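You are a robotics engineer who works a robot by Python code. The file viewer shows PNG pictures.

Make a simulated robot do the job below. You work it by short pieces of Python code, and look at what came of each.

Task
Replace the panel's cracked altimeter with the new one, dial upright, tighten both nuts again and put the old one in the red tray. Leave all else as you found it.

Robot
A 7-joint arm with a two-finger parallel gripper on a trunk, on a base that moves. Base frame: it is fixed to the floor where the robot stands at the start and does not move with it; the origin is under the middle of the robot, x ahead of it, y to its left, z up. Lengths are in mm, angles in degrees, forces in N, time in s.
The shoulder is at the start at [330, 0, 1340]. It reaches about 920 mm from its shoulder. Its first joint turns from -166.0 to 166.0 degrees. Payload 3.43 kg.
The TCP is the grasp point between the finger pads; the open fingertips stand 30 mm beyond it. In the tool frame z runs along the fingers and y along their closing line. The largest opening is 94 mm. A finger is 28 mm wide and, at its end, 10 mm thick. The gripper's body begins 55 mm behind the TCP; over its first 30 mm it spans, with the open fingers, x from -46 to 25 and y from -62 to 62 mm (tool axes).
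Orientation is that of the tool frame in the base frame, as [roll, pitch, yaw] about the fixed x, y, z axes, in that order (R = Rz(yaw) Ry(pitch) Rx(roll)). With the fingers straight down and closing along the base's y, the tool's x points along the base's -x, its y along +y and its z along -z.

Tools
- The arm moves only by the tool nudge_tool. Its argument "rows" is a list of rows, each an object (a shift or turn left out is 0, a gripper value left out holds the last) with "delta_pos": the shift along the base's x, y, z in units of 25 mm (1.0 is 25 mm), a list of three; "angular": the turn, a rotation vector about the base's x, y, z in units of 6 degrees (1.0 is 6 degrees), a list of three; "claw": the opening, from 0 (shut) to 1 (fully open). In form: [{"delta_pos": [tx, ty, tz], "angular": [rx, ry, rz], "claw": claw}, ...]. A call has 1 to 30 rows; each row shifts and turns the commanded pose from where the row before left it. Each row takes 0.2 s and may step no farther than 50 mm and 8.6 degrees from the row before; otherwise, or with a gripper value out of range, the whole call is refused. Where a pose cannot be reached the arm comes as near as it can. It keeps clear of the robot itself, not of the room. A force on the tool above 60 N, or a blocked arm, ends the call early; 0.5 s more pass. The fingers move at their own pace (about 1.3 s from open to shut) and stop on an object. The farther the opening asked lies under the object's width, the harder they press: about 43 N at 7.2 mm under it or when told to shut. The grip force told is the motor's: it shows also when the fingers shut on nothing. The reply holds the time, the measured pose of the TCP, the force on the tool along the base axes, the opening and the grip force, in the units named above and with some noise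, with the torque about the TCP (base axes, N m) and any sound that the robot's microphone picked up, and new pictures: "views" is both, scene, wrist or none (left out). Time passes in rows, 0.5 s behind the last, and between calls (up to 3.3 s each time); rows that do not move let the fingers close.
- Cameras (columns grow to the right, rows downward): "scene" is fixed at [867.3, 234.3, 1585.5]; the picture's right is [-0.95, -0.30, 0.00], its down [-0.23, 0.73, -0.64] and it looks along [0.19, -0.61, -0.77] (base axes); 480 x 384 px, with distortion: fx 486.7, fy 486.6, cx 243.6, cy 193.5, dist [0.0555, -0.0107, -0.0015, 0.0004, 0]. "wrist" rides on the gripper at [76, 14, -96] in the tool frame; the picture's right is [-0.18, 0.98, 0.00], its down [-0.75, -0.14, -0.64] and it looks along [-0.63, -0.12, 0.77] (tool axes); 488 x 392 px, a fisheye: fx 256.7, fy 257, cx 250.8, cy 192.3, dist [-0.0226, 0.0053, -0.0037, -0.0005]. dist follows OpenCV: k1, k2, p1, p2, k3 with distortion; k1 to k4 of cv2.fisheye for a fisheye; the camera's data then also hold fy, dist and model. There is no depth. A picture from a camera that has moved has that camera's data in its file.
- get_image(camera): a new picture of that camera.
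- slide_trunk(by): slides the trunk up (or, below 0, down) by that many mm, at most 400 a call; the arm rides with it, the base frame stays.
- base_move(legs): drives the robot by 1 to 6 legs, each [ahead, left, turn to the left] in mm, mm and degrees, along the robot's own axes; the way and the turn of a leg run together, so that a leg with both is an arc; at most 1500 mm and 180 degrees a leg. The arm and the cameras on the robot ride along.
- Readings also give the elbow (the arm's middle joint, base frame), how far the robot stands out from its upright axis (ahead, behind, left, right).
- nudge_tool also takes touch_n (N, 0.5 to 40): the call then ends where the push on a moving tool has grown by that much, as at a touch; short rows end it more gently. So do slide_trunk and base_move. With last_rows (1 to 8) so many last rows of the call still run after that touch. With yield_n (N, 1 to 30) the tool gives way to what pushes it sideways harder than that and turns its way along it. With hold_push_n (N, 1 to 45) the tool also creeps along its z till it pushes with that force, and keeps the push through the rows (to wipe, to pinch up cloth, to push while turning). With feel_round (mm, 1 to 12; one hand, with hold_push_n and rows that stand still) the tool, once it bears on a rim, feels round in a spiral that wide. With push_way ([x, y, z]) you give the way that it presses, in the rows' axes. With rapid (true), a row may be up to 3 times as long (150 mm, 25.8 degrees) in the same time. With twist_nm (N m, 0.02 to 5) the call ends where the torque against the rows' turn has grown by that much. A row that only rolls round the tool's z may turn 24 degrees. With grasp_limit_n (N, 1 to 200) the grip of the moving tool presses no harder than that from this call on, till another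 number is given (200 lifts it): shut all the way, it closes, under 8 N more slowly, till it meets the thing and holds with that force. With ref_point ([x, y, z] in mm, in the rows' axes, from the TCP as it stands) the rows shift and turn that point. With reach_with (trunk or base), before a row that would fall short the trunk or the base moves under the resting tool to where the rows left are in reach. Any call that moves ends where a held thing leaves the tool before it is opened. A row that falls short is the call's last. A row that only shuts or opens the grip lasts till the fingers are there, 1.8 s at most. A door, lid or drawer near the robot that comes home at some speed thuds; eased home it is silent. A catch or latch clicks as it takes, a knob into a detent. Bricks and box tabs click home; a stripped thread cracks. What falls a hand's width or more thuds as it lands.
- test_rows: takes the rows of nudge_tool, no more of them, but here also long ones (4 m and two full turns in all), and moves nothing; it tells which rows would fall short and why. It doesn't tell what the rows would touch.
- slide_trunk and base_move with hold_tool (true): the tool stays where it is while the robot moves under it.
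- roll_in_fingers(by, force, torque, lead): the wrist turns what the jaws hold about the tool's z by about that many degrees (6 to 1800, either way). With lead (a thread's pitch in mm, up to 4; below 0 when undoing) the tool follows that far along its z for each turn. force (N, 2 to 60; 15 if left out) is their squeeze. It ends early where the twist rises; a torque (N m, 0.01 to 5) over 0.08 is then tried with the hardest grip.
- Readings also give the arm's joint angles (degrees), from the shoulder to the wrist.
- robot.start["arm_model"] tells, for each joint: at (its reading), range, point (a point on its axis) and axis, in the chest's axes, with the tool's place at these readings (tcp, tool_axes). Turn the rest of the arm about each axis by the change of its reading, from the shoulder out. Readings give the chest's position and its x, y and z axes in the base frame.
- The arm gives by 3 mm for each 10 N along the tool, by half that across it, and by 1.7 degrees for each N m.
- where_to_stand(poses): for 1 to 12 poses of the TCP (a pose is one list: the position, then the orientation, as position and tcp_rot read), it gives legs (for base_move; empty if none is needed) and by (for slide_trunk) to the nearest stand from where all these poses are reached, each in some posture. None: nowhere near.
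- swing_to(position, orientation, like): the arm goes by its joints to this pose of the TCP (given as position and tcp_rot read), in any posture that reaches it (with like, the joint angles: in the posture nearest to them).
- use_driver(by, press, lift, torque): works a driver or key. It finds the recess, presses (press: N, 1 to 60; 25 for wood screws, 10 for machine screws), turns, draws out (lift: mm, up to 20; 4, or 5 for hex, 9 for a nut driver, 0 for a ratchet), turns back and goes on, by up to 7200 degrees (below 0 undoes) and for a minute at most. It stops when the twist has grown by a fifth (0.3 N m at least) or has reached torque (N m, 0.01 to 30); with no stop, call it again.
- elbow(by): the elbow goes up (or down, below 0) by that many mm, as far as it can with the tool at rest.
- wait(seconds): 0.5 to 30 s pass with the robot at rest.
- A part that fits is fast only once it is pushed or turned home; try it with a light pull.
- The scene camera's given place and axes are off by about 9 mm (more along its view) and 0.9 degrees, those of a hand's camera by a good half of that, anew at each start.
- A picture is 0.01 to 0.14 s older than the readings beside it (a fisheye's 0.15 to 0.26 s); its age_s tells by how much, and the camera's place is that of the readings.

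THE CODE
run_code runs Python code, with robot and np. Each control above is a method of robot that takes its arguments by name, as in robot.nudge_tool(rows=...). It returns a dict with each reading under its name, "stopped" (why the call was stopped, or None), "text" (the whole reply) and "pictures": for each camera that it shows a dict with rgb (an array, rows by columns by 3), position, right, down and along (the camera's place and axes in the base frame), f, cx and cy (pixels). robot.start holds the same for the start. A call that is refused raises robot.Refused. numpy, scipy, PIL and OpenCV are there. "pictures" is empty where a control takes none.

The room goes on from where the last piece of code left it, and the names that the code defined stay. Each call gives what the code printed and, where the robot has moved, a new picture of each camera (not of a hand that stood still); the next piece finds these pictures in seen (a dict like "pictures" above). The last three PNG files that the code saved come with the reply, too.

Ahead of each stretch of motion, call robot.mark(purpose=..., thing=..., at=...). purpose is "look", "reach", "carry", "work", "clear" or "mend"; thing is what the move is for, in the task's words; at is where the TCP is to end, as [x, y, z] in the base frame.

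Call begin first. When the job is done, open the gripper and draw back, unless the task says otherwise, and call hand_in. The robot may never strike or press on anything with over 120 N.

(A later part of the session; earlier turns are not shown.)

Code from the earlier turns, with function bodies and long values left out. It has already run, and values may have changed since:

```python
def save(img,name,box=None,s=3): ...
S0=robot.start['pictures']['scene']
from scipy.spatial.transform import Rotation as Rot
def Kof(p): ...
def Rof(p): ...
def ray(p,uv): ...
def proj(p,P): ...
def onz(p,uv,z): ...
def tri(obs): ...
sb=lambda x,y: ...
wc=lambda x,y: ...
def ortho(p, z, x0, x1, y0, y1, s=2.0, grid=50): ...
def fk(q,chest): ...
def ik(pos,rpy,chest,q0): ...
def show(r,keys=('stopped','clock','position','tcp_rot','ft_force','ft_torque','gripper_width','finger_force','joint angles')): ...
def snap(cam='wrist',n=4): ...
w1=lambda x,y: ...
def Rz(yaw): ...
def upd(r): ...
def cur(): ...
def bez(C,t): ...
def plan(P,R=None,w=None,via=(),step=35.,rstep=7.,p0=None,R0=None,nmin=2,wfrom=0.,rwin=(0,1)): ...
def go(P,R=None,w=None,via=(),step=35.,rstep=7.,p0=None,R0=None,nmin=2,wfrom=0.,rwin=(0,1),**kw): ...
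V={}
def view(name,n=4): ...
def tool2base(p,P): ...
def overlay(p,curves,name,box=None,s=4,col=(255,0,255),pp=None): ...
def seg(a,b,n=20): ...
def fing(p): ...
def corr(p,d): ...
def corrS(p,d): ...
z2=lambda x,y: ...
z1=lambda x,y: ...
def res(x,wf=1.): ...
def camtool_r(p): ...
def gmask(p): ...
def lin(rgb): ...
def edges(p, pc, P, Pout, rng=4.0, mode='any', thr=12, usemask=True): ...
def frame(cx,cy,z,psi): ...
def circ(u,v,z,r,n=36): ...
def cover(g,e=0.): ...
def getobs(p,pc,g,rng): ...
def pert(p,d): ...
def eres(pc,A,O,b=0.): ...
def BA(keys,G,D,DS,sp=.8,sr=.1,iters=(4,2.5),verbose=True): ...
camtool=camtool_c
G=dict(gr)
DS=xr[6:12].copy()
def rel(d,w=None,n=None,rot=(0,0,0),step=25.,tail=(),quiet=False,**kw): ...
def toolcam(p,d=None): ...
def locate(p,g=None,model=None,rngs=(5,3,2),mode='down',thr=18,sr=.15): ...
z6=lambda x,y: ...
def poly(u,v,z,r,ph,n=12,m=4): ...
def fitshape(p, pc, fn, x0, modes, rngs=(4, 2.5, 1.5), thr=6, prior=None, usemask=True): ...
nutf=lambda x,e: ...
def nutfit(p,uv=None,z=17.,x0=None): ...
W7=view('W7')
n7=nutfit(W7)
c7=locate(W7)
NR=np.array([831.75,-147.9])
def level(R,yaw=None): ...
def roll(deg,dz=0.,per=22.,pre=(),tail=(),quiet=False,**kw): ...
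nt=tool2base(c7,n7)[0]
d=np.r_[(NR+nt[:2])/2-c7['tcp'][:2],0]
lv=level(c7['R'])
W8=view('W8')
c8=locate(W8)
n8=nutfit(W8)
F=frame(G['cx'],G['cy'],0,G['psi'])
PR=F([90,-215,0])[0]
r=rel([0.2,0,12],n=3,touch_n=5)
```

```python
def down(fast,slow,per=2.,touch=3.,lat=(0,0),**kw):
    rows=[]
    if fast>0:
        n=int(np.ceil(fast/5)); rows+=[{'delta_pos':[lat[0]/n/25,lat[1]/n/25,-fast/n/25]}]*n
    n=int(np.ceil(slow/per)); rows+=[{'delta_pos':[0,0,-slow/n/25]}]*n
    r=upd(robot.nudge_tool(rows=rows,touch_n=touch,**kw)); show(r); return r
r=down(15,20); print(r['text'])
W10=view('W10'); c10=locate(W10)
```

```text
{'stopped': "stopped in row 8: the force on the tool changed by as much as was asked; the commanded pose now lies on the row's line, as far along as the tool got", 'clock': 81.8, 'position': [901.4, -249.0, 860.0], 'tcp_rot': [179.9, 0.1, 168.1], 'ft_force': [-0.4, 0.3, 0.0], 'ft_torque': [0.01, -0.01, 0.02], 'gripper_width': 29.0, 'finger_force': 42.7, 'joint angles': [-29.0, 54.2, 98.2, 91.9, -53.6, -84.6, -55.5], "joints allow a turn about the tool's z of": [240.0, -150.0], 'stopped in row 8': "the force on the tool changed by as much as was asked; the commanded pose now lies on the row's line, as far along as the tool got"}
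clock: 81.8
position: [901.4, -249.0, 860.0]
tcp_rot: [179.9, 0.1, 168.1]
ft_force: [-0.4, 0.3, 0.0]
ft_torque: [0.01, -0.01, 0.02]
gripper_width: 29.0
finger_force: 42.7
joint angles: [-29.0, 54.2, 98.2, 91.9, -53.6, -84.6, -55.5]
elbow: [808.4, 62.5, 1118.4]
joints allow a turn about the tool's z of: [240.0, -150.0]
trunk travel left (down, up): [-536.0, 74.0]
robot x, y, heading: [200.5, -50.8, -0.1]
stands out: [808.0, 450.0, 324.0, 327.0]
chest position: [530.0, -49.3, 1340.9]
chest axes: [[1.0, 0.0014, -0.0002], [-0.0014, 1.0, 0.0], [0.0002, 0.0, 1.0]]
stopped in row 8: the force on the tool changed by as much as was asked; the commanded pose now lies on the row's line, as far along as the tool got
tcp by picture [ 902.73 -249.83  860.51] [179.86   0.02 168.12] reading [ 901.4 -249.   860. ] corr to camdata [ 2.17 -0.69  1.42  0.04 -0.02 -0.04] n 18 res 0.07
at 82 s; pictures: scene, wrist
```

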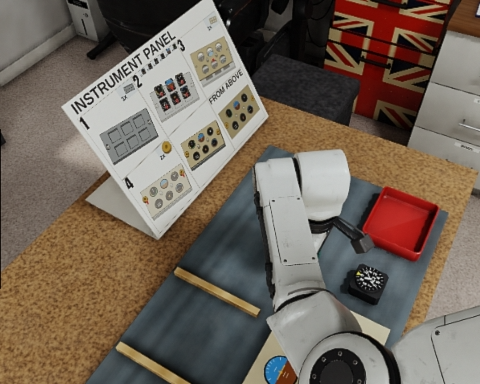

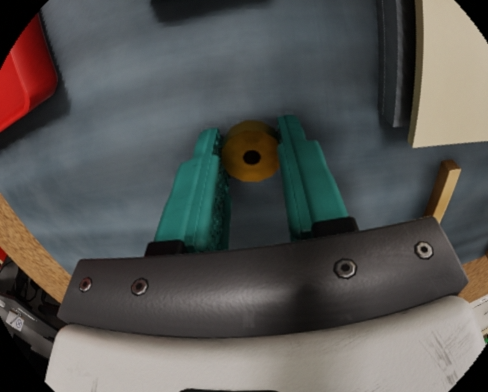

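```python
NUT_R_REST=np.array([901.6,-249.5,860.4])
robot.mark(purpose='clear',thing='right nut',at=[901,-249,900])
r=upd(robot.nudge_tool(rows=[{'claw':44/94}]))
NL=F([0,131,0])[0][:2]; print(NL)
robot.mark(purpose='reach',thing='left nut',at=[NL[0],NL[1],901])
go([NL[0],NL[1],932],Rz(30),via=[[901,-249,1000],[895,-200,960],[NL[0],NL[1]-20,985]],p0=NUT_R_REST,rstep=8.4,rwin=(.08,1))
W11=view('W11'); c11=locate(W11); save(W11['rgb'],'a.png',None,3)
```

```text
[888.6 108. ]
{'stopped': None, 'clock': 88.4, 'position': [889.5, 108.8, 930.8], 'tcp_rot': [179.9, 0.2, 30.1], 'ft_force': [0.6, -0.9, 0.0], 'ft_torque': [0.02, -0.01, 0.01], 'gripper_width': 43.5, 'finger_force': 0.1, 'joint angles': [-75.1, 82.8, 116.6, 103.8, -75.7, -66.3, 116.6], "joints allow a turn about the tool's z of": [10.0, -320.0]}
tcp by picture [887.59 107.57 932.17] [-179.96    0.27   29.89] reading [889.5 108.8 930.8] corr to camdata [-1.74 -0.49  1.36  0.04  0.22 -0.14] n 179 res 0.1
at 88 s; pictures: scene, wrist, a.png
```

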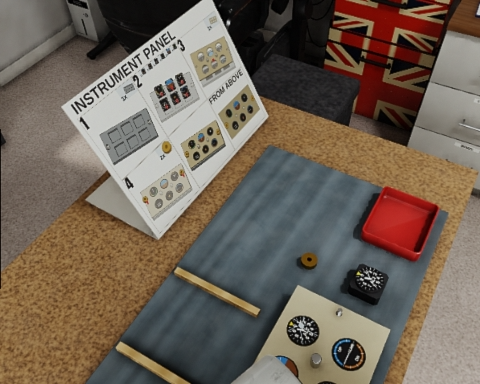

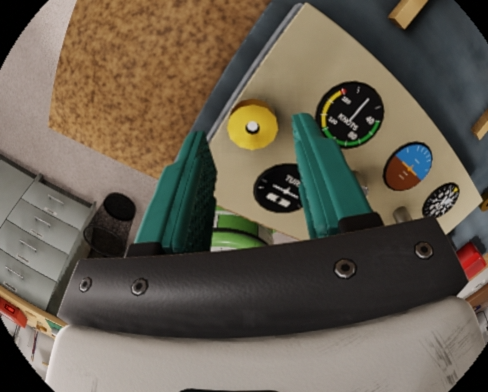

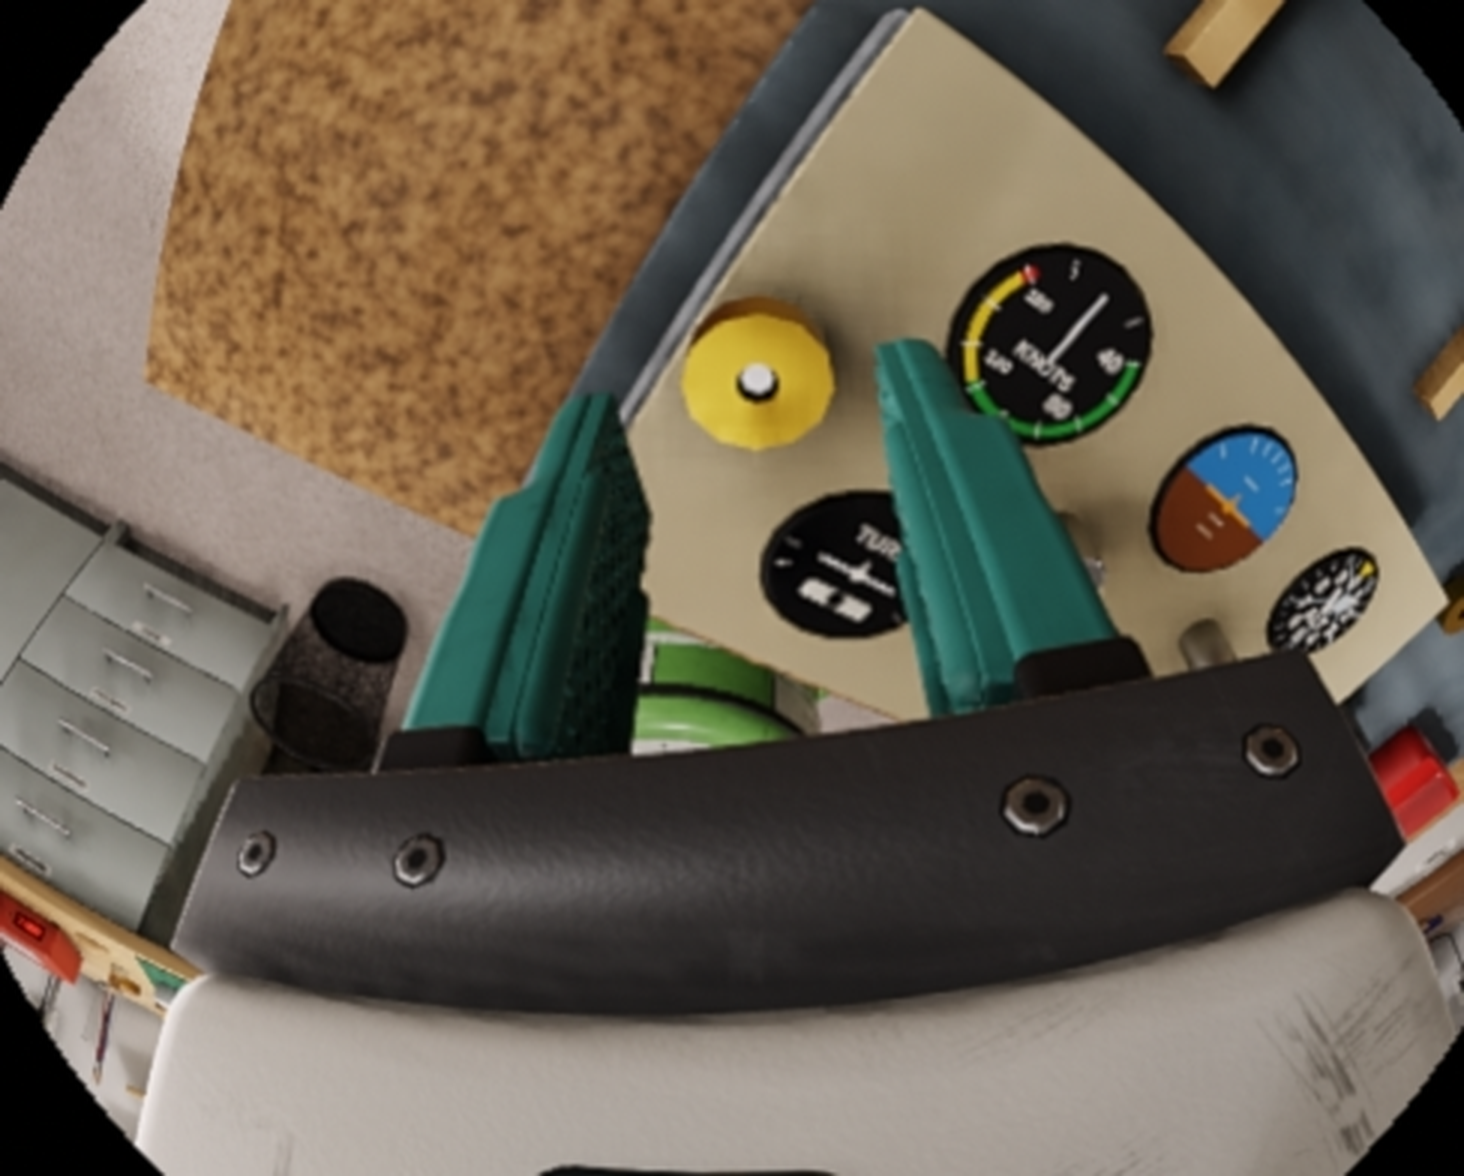

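```python
def nutbase(p,c,xy,z,zs=.01,modes=[(-.5,0,.7),(-1,0,0)]):
    best=None
    f=lambda x,e:[poly(x[0],x[1],x[2],15.14+e,x[3],m=5),circ(x[0],x[1],x[2],4.15-e,24)]
    for ph in (0,10,20): x=fitshape(p,c,f,[xy[0],xy[1],z,ph],modes,prior=[5,5,zs,60],thr=3)
    return x
xl=nutbase(W11,c11,NL,884.5); nutbase(W11,c11,NL,884.5,3)
c3=locate(V['W3']); xr3=nutbase(V['W3'],c3,NR,884.5)
c2=locate(V['W2']); xr2=nutbase(V['W2'],c2,NR,884.5)
save(seen['scene']['rgb'],'a.png',(280,240,400,384),8)
```

```text
fit [889.04 107.64 884.5   -5.14] n [54, 20] res 0.25
fit [889.04 107.66 884.5   14.51] n [56, 20] res 0.23
fit [889.04 107.66 884.5   18.81] n [55, 20] res 0.21
fit [889.63 107.89 885.68  -8.79] n [53, 20] res 0.22
fit [889.67 107.92 885.7   18.53] n [55, 20] res 0.18
fit [889.63 107.9  885.64  18.12] n [54, 20] res 0.18
tcp by picture [ 830.71 -146.29  927.1 ] [-179.93    0.11   78.06] reading [ 829.5 -147.1  925.7] corr to camdata [-0.73 -0.43  1.86 -0.03  0.17  0.22] n 104 res 0.15
fit [ 831.73 -147.76  884.5   -16.3 ] n [42, 24] res 0.19
fit [ 831.73 -147.78  884.5    14.16] n [43, 24] res 0.18
fit [ 831.72 -147.78  884.5    12.99] n [42, 24] res 0.19
tcp by picture [ 825.4  -148.4   966.02] [-179.9    -0.02  167.87] reading [ 826.1 -148.7  966.3] corr to camdata [ 0.45 -0.03  1.35 -0.04 -0.02 -0.15] n 226 res 0.12
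fit [ 831.46 -147.85  884.5   -15.44] n [45, 24] res 0.12
fit [ 831.46 -147.85  884.5    14.83] n [45, 24] res 0.12
fit [ 831.47 -147.85  884.5    14.29] n [44, 24] res 0.11
at 88 s; pictures: a.png
```

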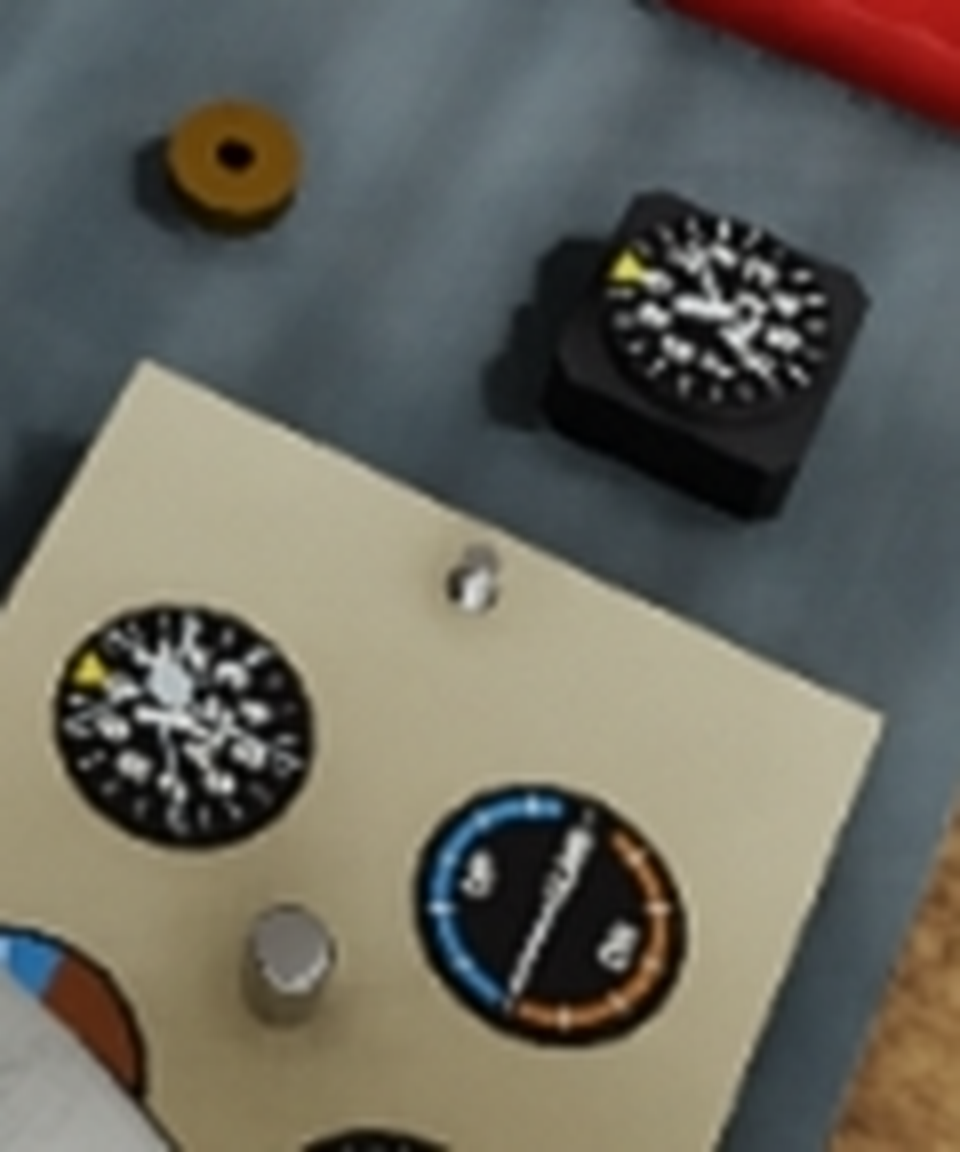

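```python
NL=np.array([888.9,107.75]); NR=np.array([831.7,-147.8])
r=rel(np.r_[NL-c11['tcp'][:2],901.4-c11['tcp'][2]],rot=level(c11['R'],33)*[.7,.7,1],w=38,n=5,touch_n=6)
assert not r['stopped']
W12=view('W12'); c12=locate(W12); nutbase(W12,c12,NL,884.5)
r=upd(robot.nudge_tool(rows=[{'claw':0},{},{}])); show(r)
print(robot.test_rows(rows=[{'angular':[0,0,20/6]}]*15)['text'])
```

```text
{'stopped': None, 'clock': 90.1, 'position': [888.9, 108.6, 899.5], 'tcp_rot': [-179.9, -0.3, 32.9], 'ft_force': [-0.2, -0.3, 1.1], 'ft_torque': [-0.01, -0.03, -0.01], 'gripper_width': 37.9, 'finger_force': 0.1, 'joint angles': [-74.4, 79.5, 118.4, 100.8, -72.6, -64.9, 114.1], "joints allow a turn about the tool's z of": [50.0, -330.0]}
tcp by picture [888.82 107.55 903.94] [-179.74   -0.05   32.35] reading [888.9 108.6 899.5] corr to camdata [-1.41  0.05  4.2   0.02  0.13 -0.51] n 139 res 0.13
fit [888.91 107.52 884.5  -10.54] n [44, 17] res 0.17
fit [888.92 107.53 884.5   18.6 ] n [46, 17] res 0.14
fit [888.92 107.54 884.5   18.47] n [45, 17] res 0.14
{'stopped': None, 'clock': 91.3, 'position': [888.9, 107.5, 900.7], 'tcp_rot': [-179.9, -0.3, 32.9], 'ft_force': [-0.8, -1.5, 1.0], 'mean force': [0.03, -0.14, 0.34], 'ft_torque': [0.0, 0.06, -0.02], 'gripper_width': 28.3, 'finger_force': 43.2, 'joint angles': [-74.4, 79.5, 118.3, 100.8, -72.7, -64.9, 114.2], "joints allow a turn about the tool's z of": [50.0, -330.0]}
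every row is in reach
at 91 s; pictures: scene, wrist
```

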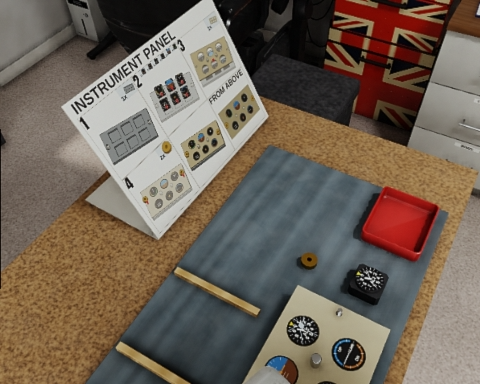

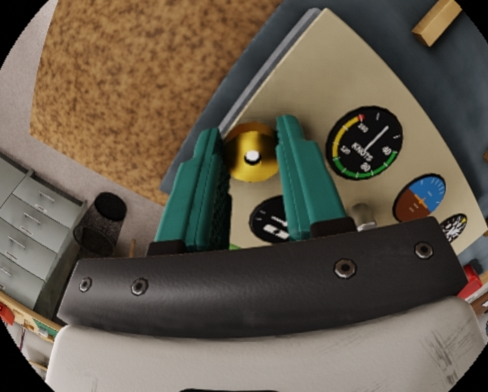

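```python
W13=view('W13'); nutfit(W13); c13=locate(W13,rngs=(3,2,1.5)); save(W13['rgb'],'a.png',(150,60,350,240),6)
robot.mark(purpose='work',thing='left nut',at=[NL[0],NL[1],906])
r=upd(robot.nudge_tool(rows=[{'angular':[0,0,a/6]} for a in (.5,.7,1,1.5,2.3)],twist_nm=0.08)); show(r)
```

```text
fit [ 1.48  0.3  15.  ] n [19, 17] res 0.18
tcp by picture [888.87 107.43 901.39] [-179.85   -0.24   32.67] reading [888.9 107.5 900.7] corr to camdata [-0.66  0.07  1.05 -0.01  0.05 -0.11] n 137 res 0.13
{'stopped': 'stopped in row 2: the torque grew by the amount asked; the commanded pose is now the measured one', 'clock': 92.2, 'position': [888.9, 107.5, 900.7], 'tcp_rot': [-179.9, -0.2, 33.2], 'ft_force': [-1.3, -0.3, 1.2], 'ft_torque': [0.06, -0.01, 0.08], 'gripper_width': 28.3, 'finger_force': 43.4, 'joint angles': [-74.4, 79.5, 118.2, 100.8, -72.6, -65.0, 113.7], "joints allow a turn about the tool's z of": [50.0, -330.0], 'stopped in row 2': 'the torque grew by the amount asked; the commanded pose is now the measured one'}
at 92 s; pictures: scene, wrist, a.png
```

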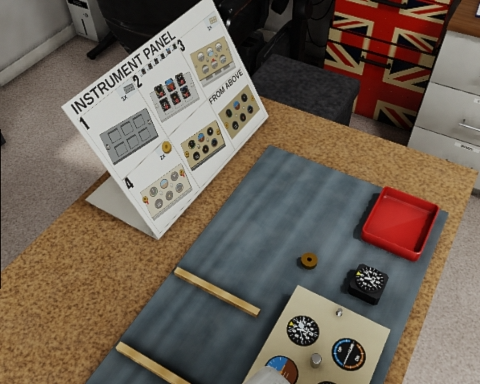

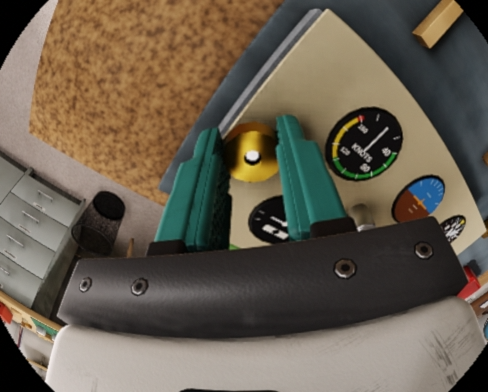

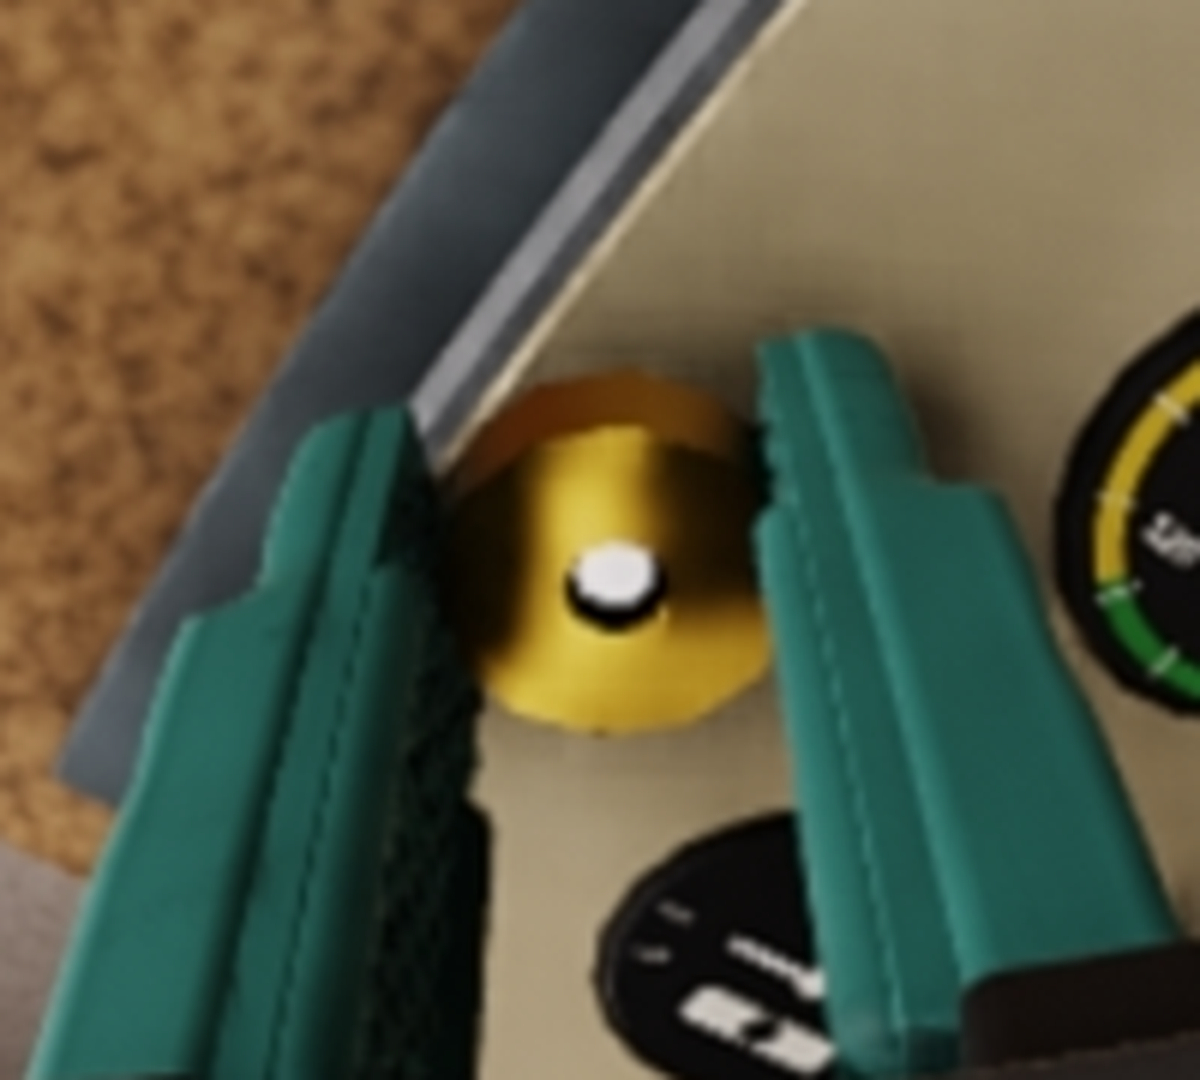

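```python
r=roll(264,264/360*1.25,pre=[{'angular':[0,0,a/6]} for a in (.7,1.3,4)],tail=[{},{}],twist_nm=0.25); print(r['elbow'])
```

```text
{'stopped': None, 'clock': 96.2, 'position': [889.7, 107.6, 902.3], 'tcp_rot': [-179.9, -0.1, -56.4], 'ft_force': [1.1, -4.2, 0.9], 'mean force': [0.68, -4.28, 0.8], 'ft_torque': [0.01, 0.01, -0.02], 'gripper_width': 28.3, 'finger_force': 44.0, 'joint angles': [-89.3, 38.5, 85.2, 104.6, -40.1, -104.2, -129.7], "joints allow a turn about the tool's z of": [300.0, -60.0]}
[571.6, 185.0, 1054.8]
at 96 s; pictures: scene, wrist
```

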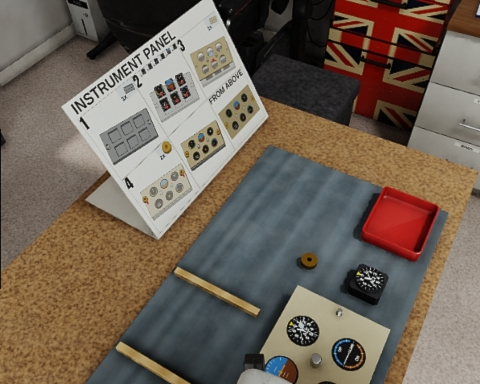

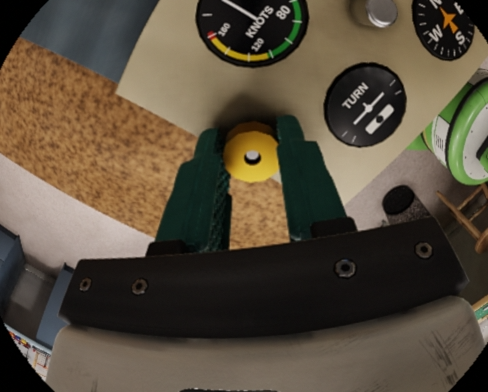

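```python
def rollrows(deg,d=(0,0,0),per=23.):
    n=int(np.ceil(abs(deg)/per))+1; u=np.ones(n); u[0]=u[-1]=.5; u/=u.sum()
    return [dict(delta_pos=(np.array(d)*k/25).tolist(),angular=[0,0,deg*k/6]) for k in u]
def regrip(deg,d=(0,0,0)):
    r=upd(robot.nudge_tool(rows=[{'claw':38/94}]+rollrows(deg,d)+[{},{'claw':0}]))
    print('regrip',r['stopped'],r['position'],r['tcp_rot'],r['ft_force'],r['gripper_width']); return r
tot=270
for i in range(4):
    r=regrip(-270,(0.05,-0.3,0.1) if i==0 else (0,0,0))
    if r['stopped']: break
    r=roll(270,270/360*1.25+(1.0 if i==3 else 0),per=23,tail=[{},{}] if i==3 else []); tot+=270
    if r['stopped'] or np.linalg.norm(r['ft_force'])>10: break
print(tot)
W14=view('W14'); c14=locate(W14,rngs=(3,2,1.5)); nutfit(W14); save(W14['rgb'],'a.png',(150,60,350,240),6)
```

```text
regrip None [889.9, 108.0, 902.6] [-179.8, -0.3, 33.1] [-0.4, 0.7, 0.6] 28.4
{'stopped': None, 'clock': 104.4, 'position': [889.7, 108.3, 902.4], 'tcp_rot': [-180.0, -0.4, -56.8], 'ft_force': [0.1, -2.2, 0.1], 'ft_torque': [-0.02, 0.01, -0.02], 'gripper_width': 28.3, 'finger_force': 43.0, 'joint angles': [-89.2, 39.3, 85.6, 104.7, -40.9, -103.9, -130.1], "joints allow a turn about the tool's z of": [300.0, -60.0]}
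regrip None [888.3, 109.1, 903.8] [-179.8, -0.4, 32.9] [0.5, -0.3, 0.3] 28.4
{'stopped': None, 'clock': 111.8, 'position': [889.2, 106.4, 904.7], 'tcp_rot': [180.0, -0.5, -56.8], 'ft_force': [1.8, -4.6, 1.8], 'ft_torque': [0.0, 0.04, -0.02], 'gripper_width': 28.3, 'finger_force': 42.7, 'joint angles': [-89.1, 39.5, 85.7, 104.7, -41.2, -103.7, -130.4], "joints allow a turn about the tool's z of": [300.0, -60.0]}
regrip None [889.2, 108.1, 903.9] [-179.6, -0.3, 33.2] [0.1, 0.2, 0.1] 28.4
{'stopped': None, 'clock': 120.0, 'position': [890.1, 108.0, 904.2], 'tcp_rot': [180.0, -0.4, -56.8], 'ft_force': [0.5, -2.5, 0.8], 'ft_torque': [-0.01, -0.05, -0.03], 'gripper_width': 28.3, 'finger_force': 42.8, 'joint angles': [-89.0, 40.2, 86.2, 104.6, -41.8, -103.3, -131.1], "joints allow a turn about the tool's z of": [300.0, -60.0]}
regrip None [890.1, 108.3, 903.8] [-179.6, -0.1, 32.9] [-0.7, 0.1, 1.2] 28.4
{'stopped': None, 'clock': 127.8, 'position': [888.5, 107.2, 905.7], 'tcp_rot': [-179.9, -0.2, -56.8], 'ft_force': [-0.1, -1.8, -5.0], 'mean force': [-0.24, -2.08, -4.53], 'ft_torque': [-0.02, -0.04, 0.0], 'gripper_width': 28.4, 'finger_force': 42.9, 'joint angles': [-88.9, 40.8, 86.6, 104.8, -42.2, -103.1, -131.6], "joints allow a turn about the tool's z of": [290.0, -60.0]}
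1350
tcp by picture [888.63 107.88 906.87] [-179.84   -0.29  -57.37] reading [888.5 107.2 905.7] corr to camdata [-2.97  1.38  0.9   0.02 -0.08 -0.69] n 97 res 0.18
fit [-0.87 -0.12 18.4 ] n [37, 24] res 0.23
at 128 s; pictures: scene, wrist, a.png
```

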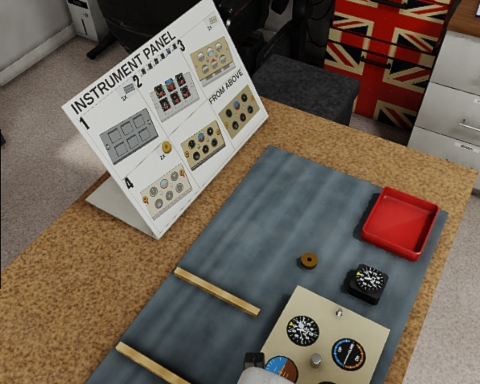

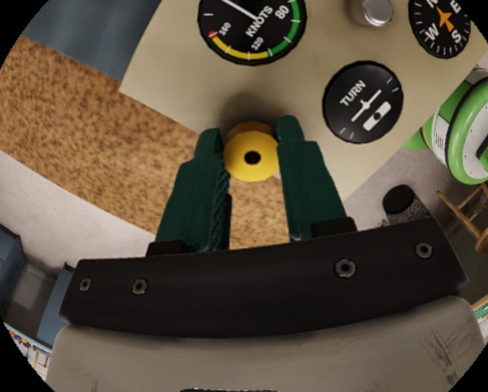

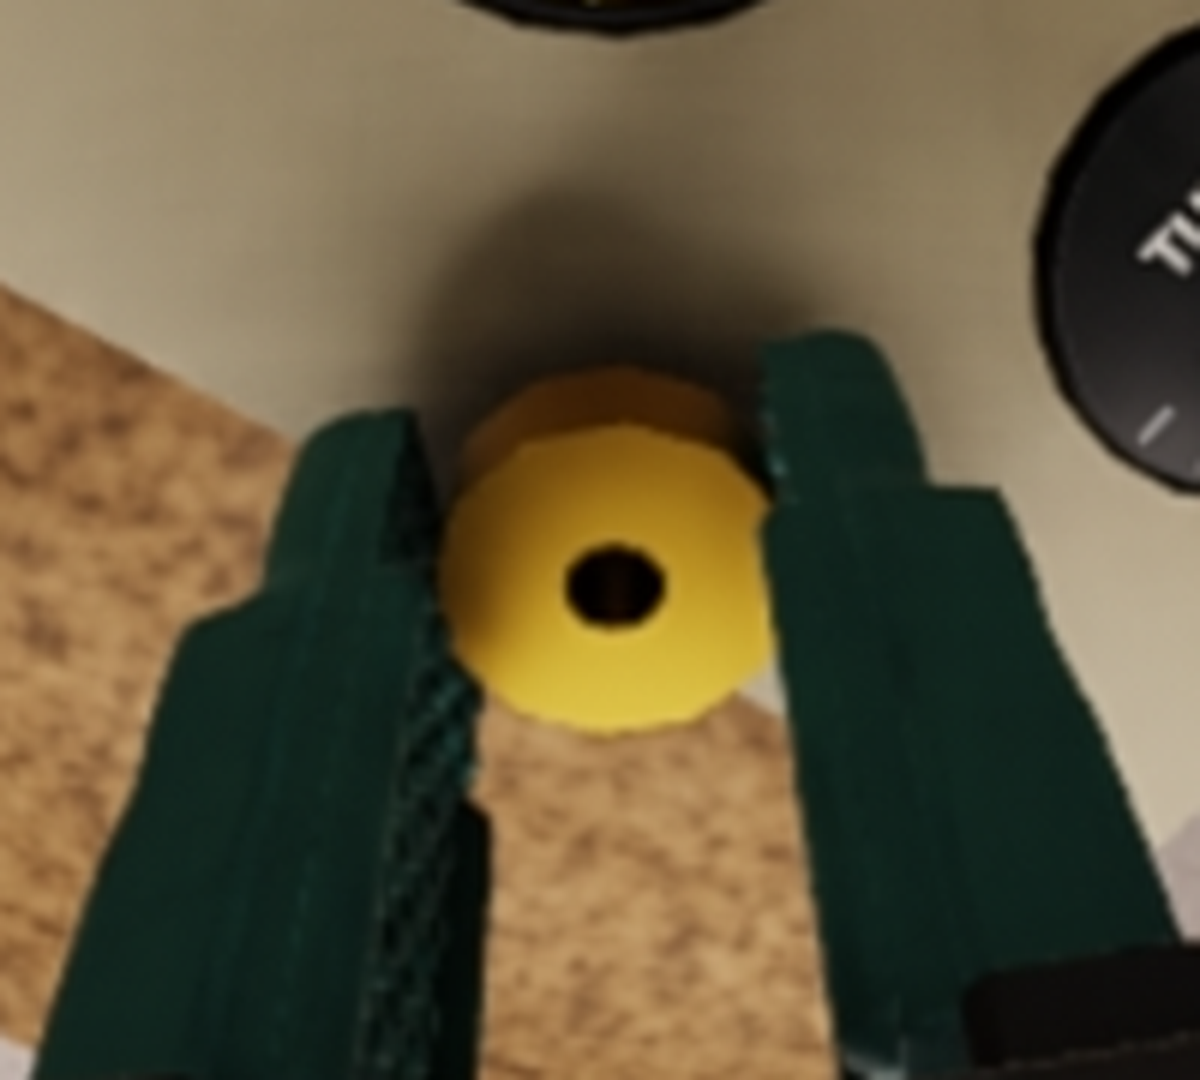

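```python
Fi=lambda P:(np.array(P,float).reshape(-1,3)-[G['cx'],G['cy'],0])@Rot.from_euler('z',G['psi'],degrees=True).as_matrix()
print(Fi(onz(c11,[wc(147,380),wc(230,5),wc(700,180),wc(600,340)],826)))
r=regrip(-210,(0,0,-1.0))
r=roll(210,210/360*1.25+1.0,per=23,tail=[{},{}])
if r['mean force'][2]>-2.3:
    robot.mark(purpose='carry',thing='left nut',at=[*F([0,212,0])[0][:2],858])
    r=rel([0,0,15],n=5,touch_n=5)
```

```text
[[-117.9  303.5  826. ]
 [  13.1  303.9  826. ]
 [  18.4  158.1  826. ]
 [ -34.1  159.3  826. ]]
regrip None [889.6, 108.7, 905.7] [-179.9, -0.4, 93.4] [0.9, 0.0, 0.1] 28.4
{'stopped': None, 'clock': 135.6, 'position': [888.0, 108.3, 907.4], 'tcp_rot': [180.0, -0.3, -56.6], 'ft_force': [-0.2, -0.7, 0.4], 'mean force': [-0.39, 0.08, -0.88], 'ft_torque': [-0.01, -0.02, -0.02], 'gripper_width': 28.4, 'finger_force': 42.9, 'joint angles': [-88.8, 41.3, 86.6, 104.9, -43.0, -103.2, -132.0], "joints allow a turn about the tool's z of": [290.0, -60.0]}
{'stopped': None, 'clock': 137.0, 'position': [890.0, 107.4, 924.1], 'tcp_rot': [-179.9, -0.3, -56.9], 'ft_force': [0.7, 0.0, -0.7], 'ft_torque': [0.03, -0.04, -0.02], 'gripper_width': 28.4, 'finger_force': 43.3, 'joint angles': [-87.8, 45.1, 87.8, 105.9, -46.8, -102.5, -135.3], "joints allow a turn about the tool's z of": [270.0, -50.0]}
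at 137 s; pictures: scene, wrist
```

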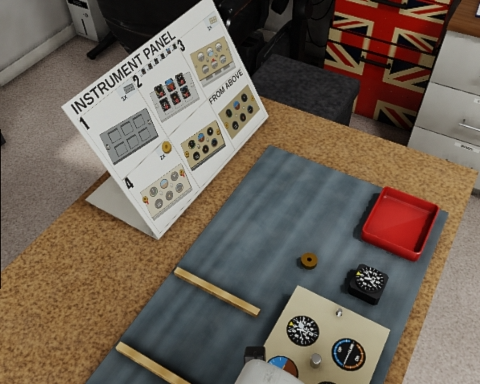

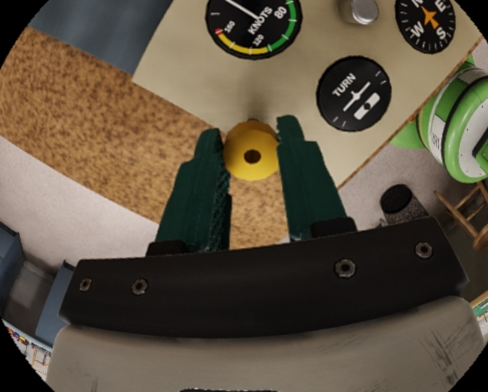

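```python
W15=view('W15'); c15=locate(W15,rngs=(3,2,1.5))
PL=F([0,208,0])[0]; print(PL)
go([PL[0],PL[1],870],Rz(240),via=[[NL[0],NL[1]+10,945],[PL[0],PL[1],950]],p0=c15['tcp'],step=25,rstep=8.4)
r=down(5,16)
W16=view('W16'); print(camtool(W16)[0])
```

```text
tcp by picture [889.11 108.01 923.56] [-179.82   -0.22  -56.97] reading [890.  107.4 924.1] corr to camdata [-0.66  1.71  1.21  0.13 -0.11 -0.17] n 113 res 0.13
[905.3 183.2   0. ]
{'stopped': None, 'clock': 139.8, 'position': [906.4, 182.9, 869.2], 'tcp_rot': [179.9, 0.1, -120.2], 'ft_force': [0.1, -0.2, -0.4], 'ft_torque': [-0.01, -0.01, -0.01], 'gripper_width': 28.4, 'finger_force': 43.2, 'joint angles': [-86.2, 55.4, 96.0, 88.7, -55.3, -84.4, -66.0], "joints allow a turn about the tool's z of": [250.0, -140.0]}
{'stopped': "stopped in row 9: the force on the tool changed by as much as was asked; the commanded pose now lies on the row's line, as far along as the tool got", 'clock': 142.1, 'position': [905.3, 183.0, 853.2], 'tcp_rot': [180.0, 0.1, -120.2], 'ft_force': [0.0, 0.0, 0.2], 'ft_torque': [-0.01, 0.02, -0.03], 'gripper_width': 28.4, 'finger_force': 42.9, 'joint angles': [-86.0, 54.9, 97.2, 87.0, -54.9, -82.4, -65.6], "joints allow a turn about the tool's z of": [250.0, -140.0], 'stopped in row 9': "the force on the tool changed by as much as was asked; the commanded pose now lies on the row's line, as far along as the tool got"}
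[905.5 182.1 852.5]
at 142 s; pictures: scene, wrist
```

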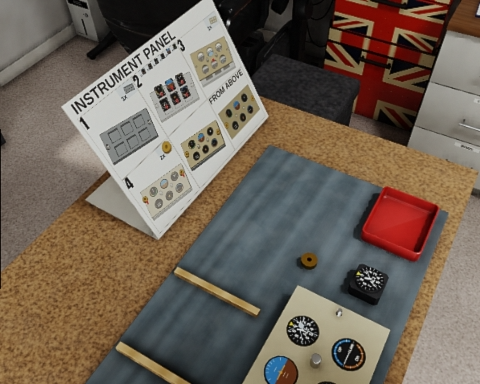

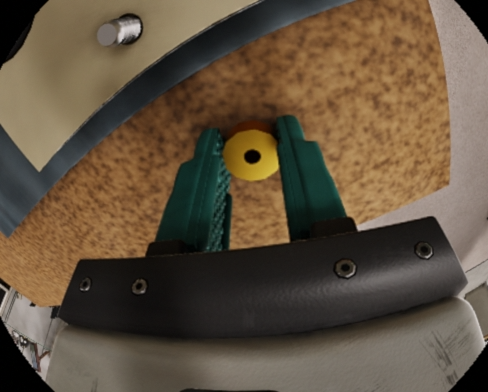

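```python
NUT_L_REST=np.array([905.3,183.2,854.0])
FZ=frame(G['cx'],G['cy'],G['zc'],G['psi'])
def posts(rp=7,hp=20,pv=38): return [FZ(circ(0,sg*pv,z,rp,30)) for sg in(-1,1) for z in (0,hp)]
overlay(V['W2'],posts(),'a.png',(350,70,470,125),12,pp=c2)
overlay(V['W7'],posts(),'b.png',(25,155,145,235),12,pp=c7)
overlay(V['W15'],posts(),'c.png',(320,0,400,50),14,pp=c15)
cS=corrS(S0,DS); 
print(Fi(onz(cS,[(177,267),(261,309),(257,317),(173,272),(120,342),(115,347)],840)))
```

```text
[[289.2 -86.1 840. ]
 [118.3 -88.2 840. ]
 [117.1 -72.1 840. ]
 [289.4 -74.  840. ]
 [287.9  74.2 840. ]
 [289.5  84.6 840. ]]
at 142 s; pictures: a.png, b.png, c.png
```

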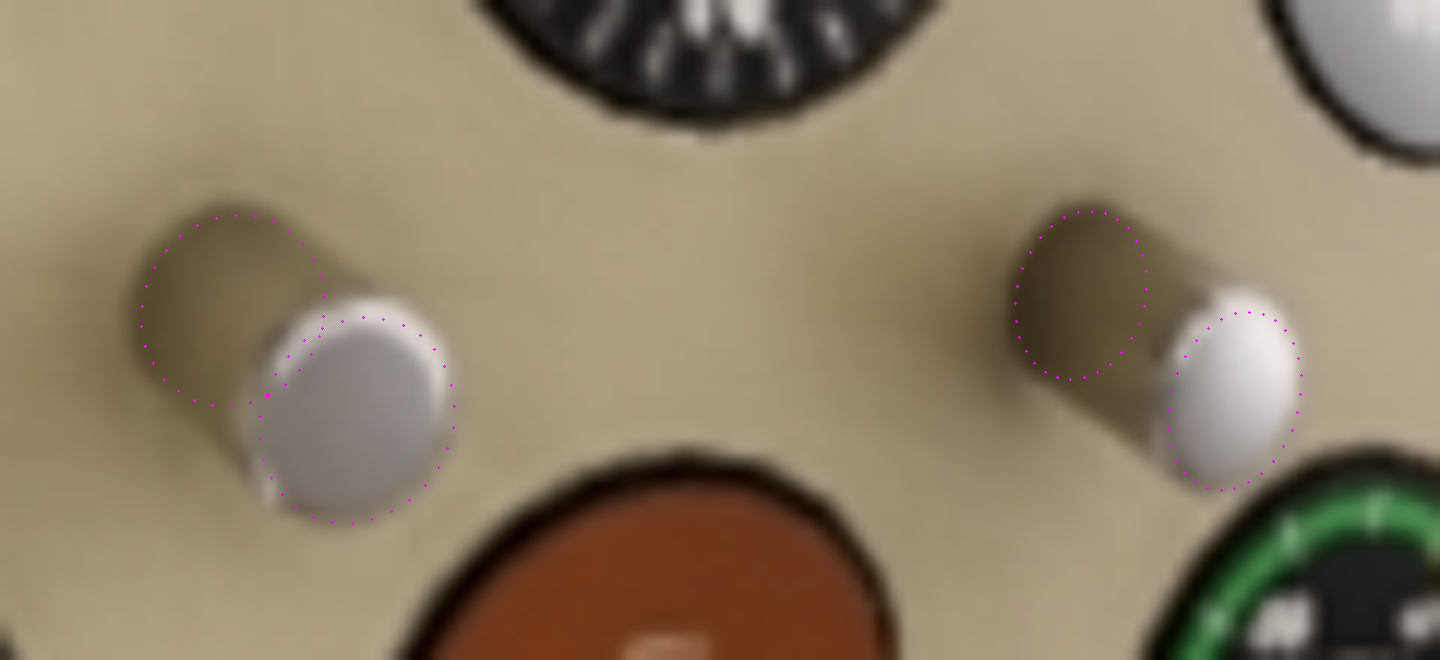

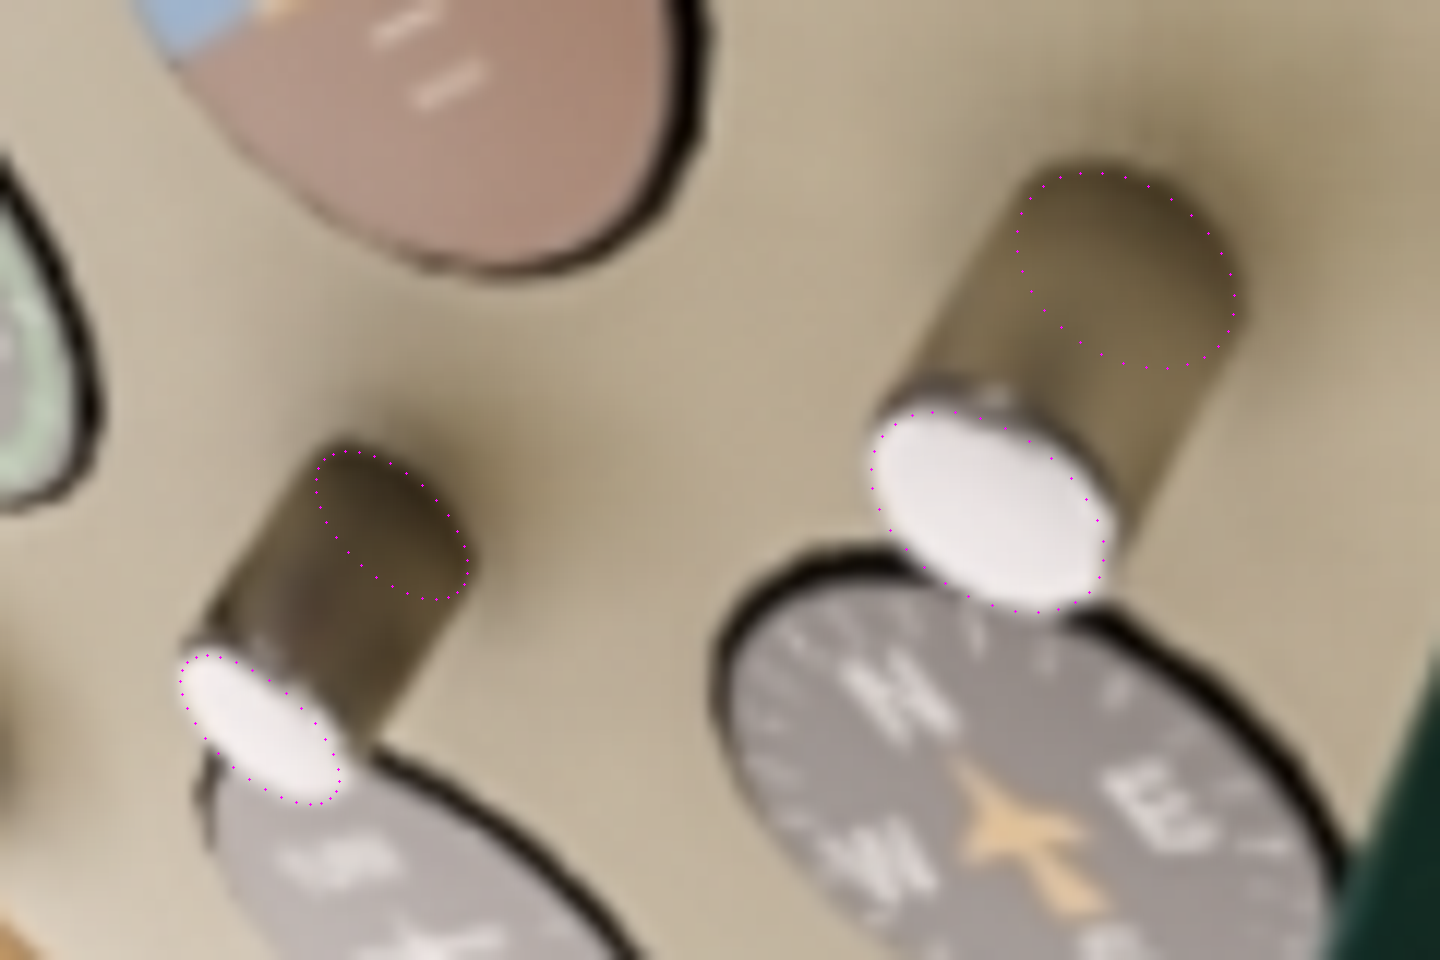

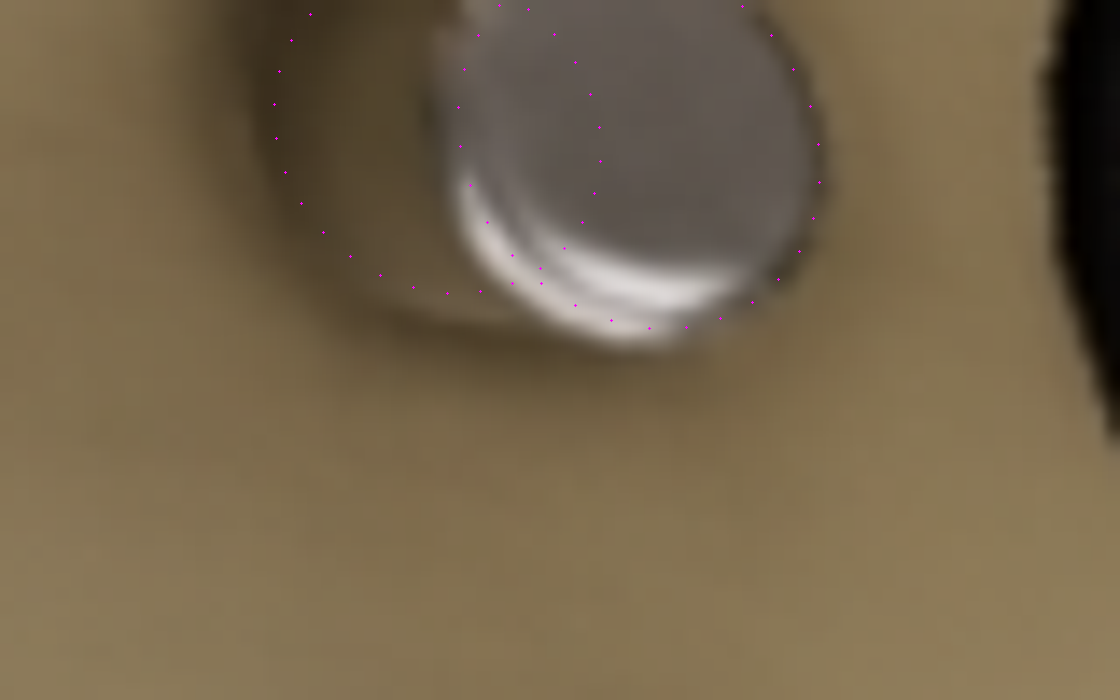

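```python
robot.mark(purpose='clear',thing='left nut',at=[905,183,900])
r=upd(robot.nudge_tool(rows=[{'claw':42/94}]))
YP=180+G['psi']; PC=np.array([G['cx'],G['cy']])
robot.mark(purpose='reach',thing='panel cover',at=[PC[0],PC[1],901])
go([PC[0],PC[1],925],Rz(YP),w=94,via=[[905,183,975],[895,150,965],[PC[0],PC[1]+5,970]],p0=NUT_L_REST,rstep=8.4,rwin=(.1,1),wfrom=.1,step=30)
W17=view('W17'); c17=locate(W17)
overlay(W17,posts(8)+fing(c17),'a.png',(110,50,400,220),5,pp=c17)
```

```text
{'stopped': None, 'clock': 146.3, 'position': [860.4, -19.3, 925.6], 'tcp_rot': [179.9, 0.1, 167.8], 'ft_force': [0.5, 0.9, -0.1], 'ft_torque': [-0.04, -0.01, -0.01], 'gripper_width': 93.6, 'finger_force': 0.0, 'joint angles': [-70.9, 63.1, 106.8, 115.2, -58.6, -87.8, -36.7], "joints allow a turn about the tool's z of": [140.0, -160.0]}
tcp by picture [860.69 -20.28 926.55] [179.76   0.03 167.71] reading [860.4 -19.3 925.6] corr to camdata [-0.43 -0.1   2.46  0.11 -0.04 -0.14] n 257 res 0.14
at 146 s; pictures: scene, wrist, a.png
```

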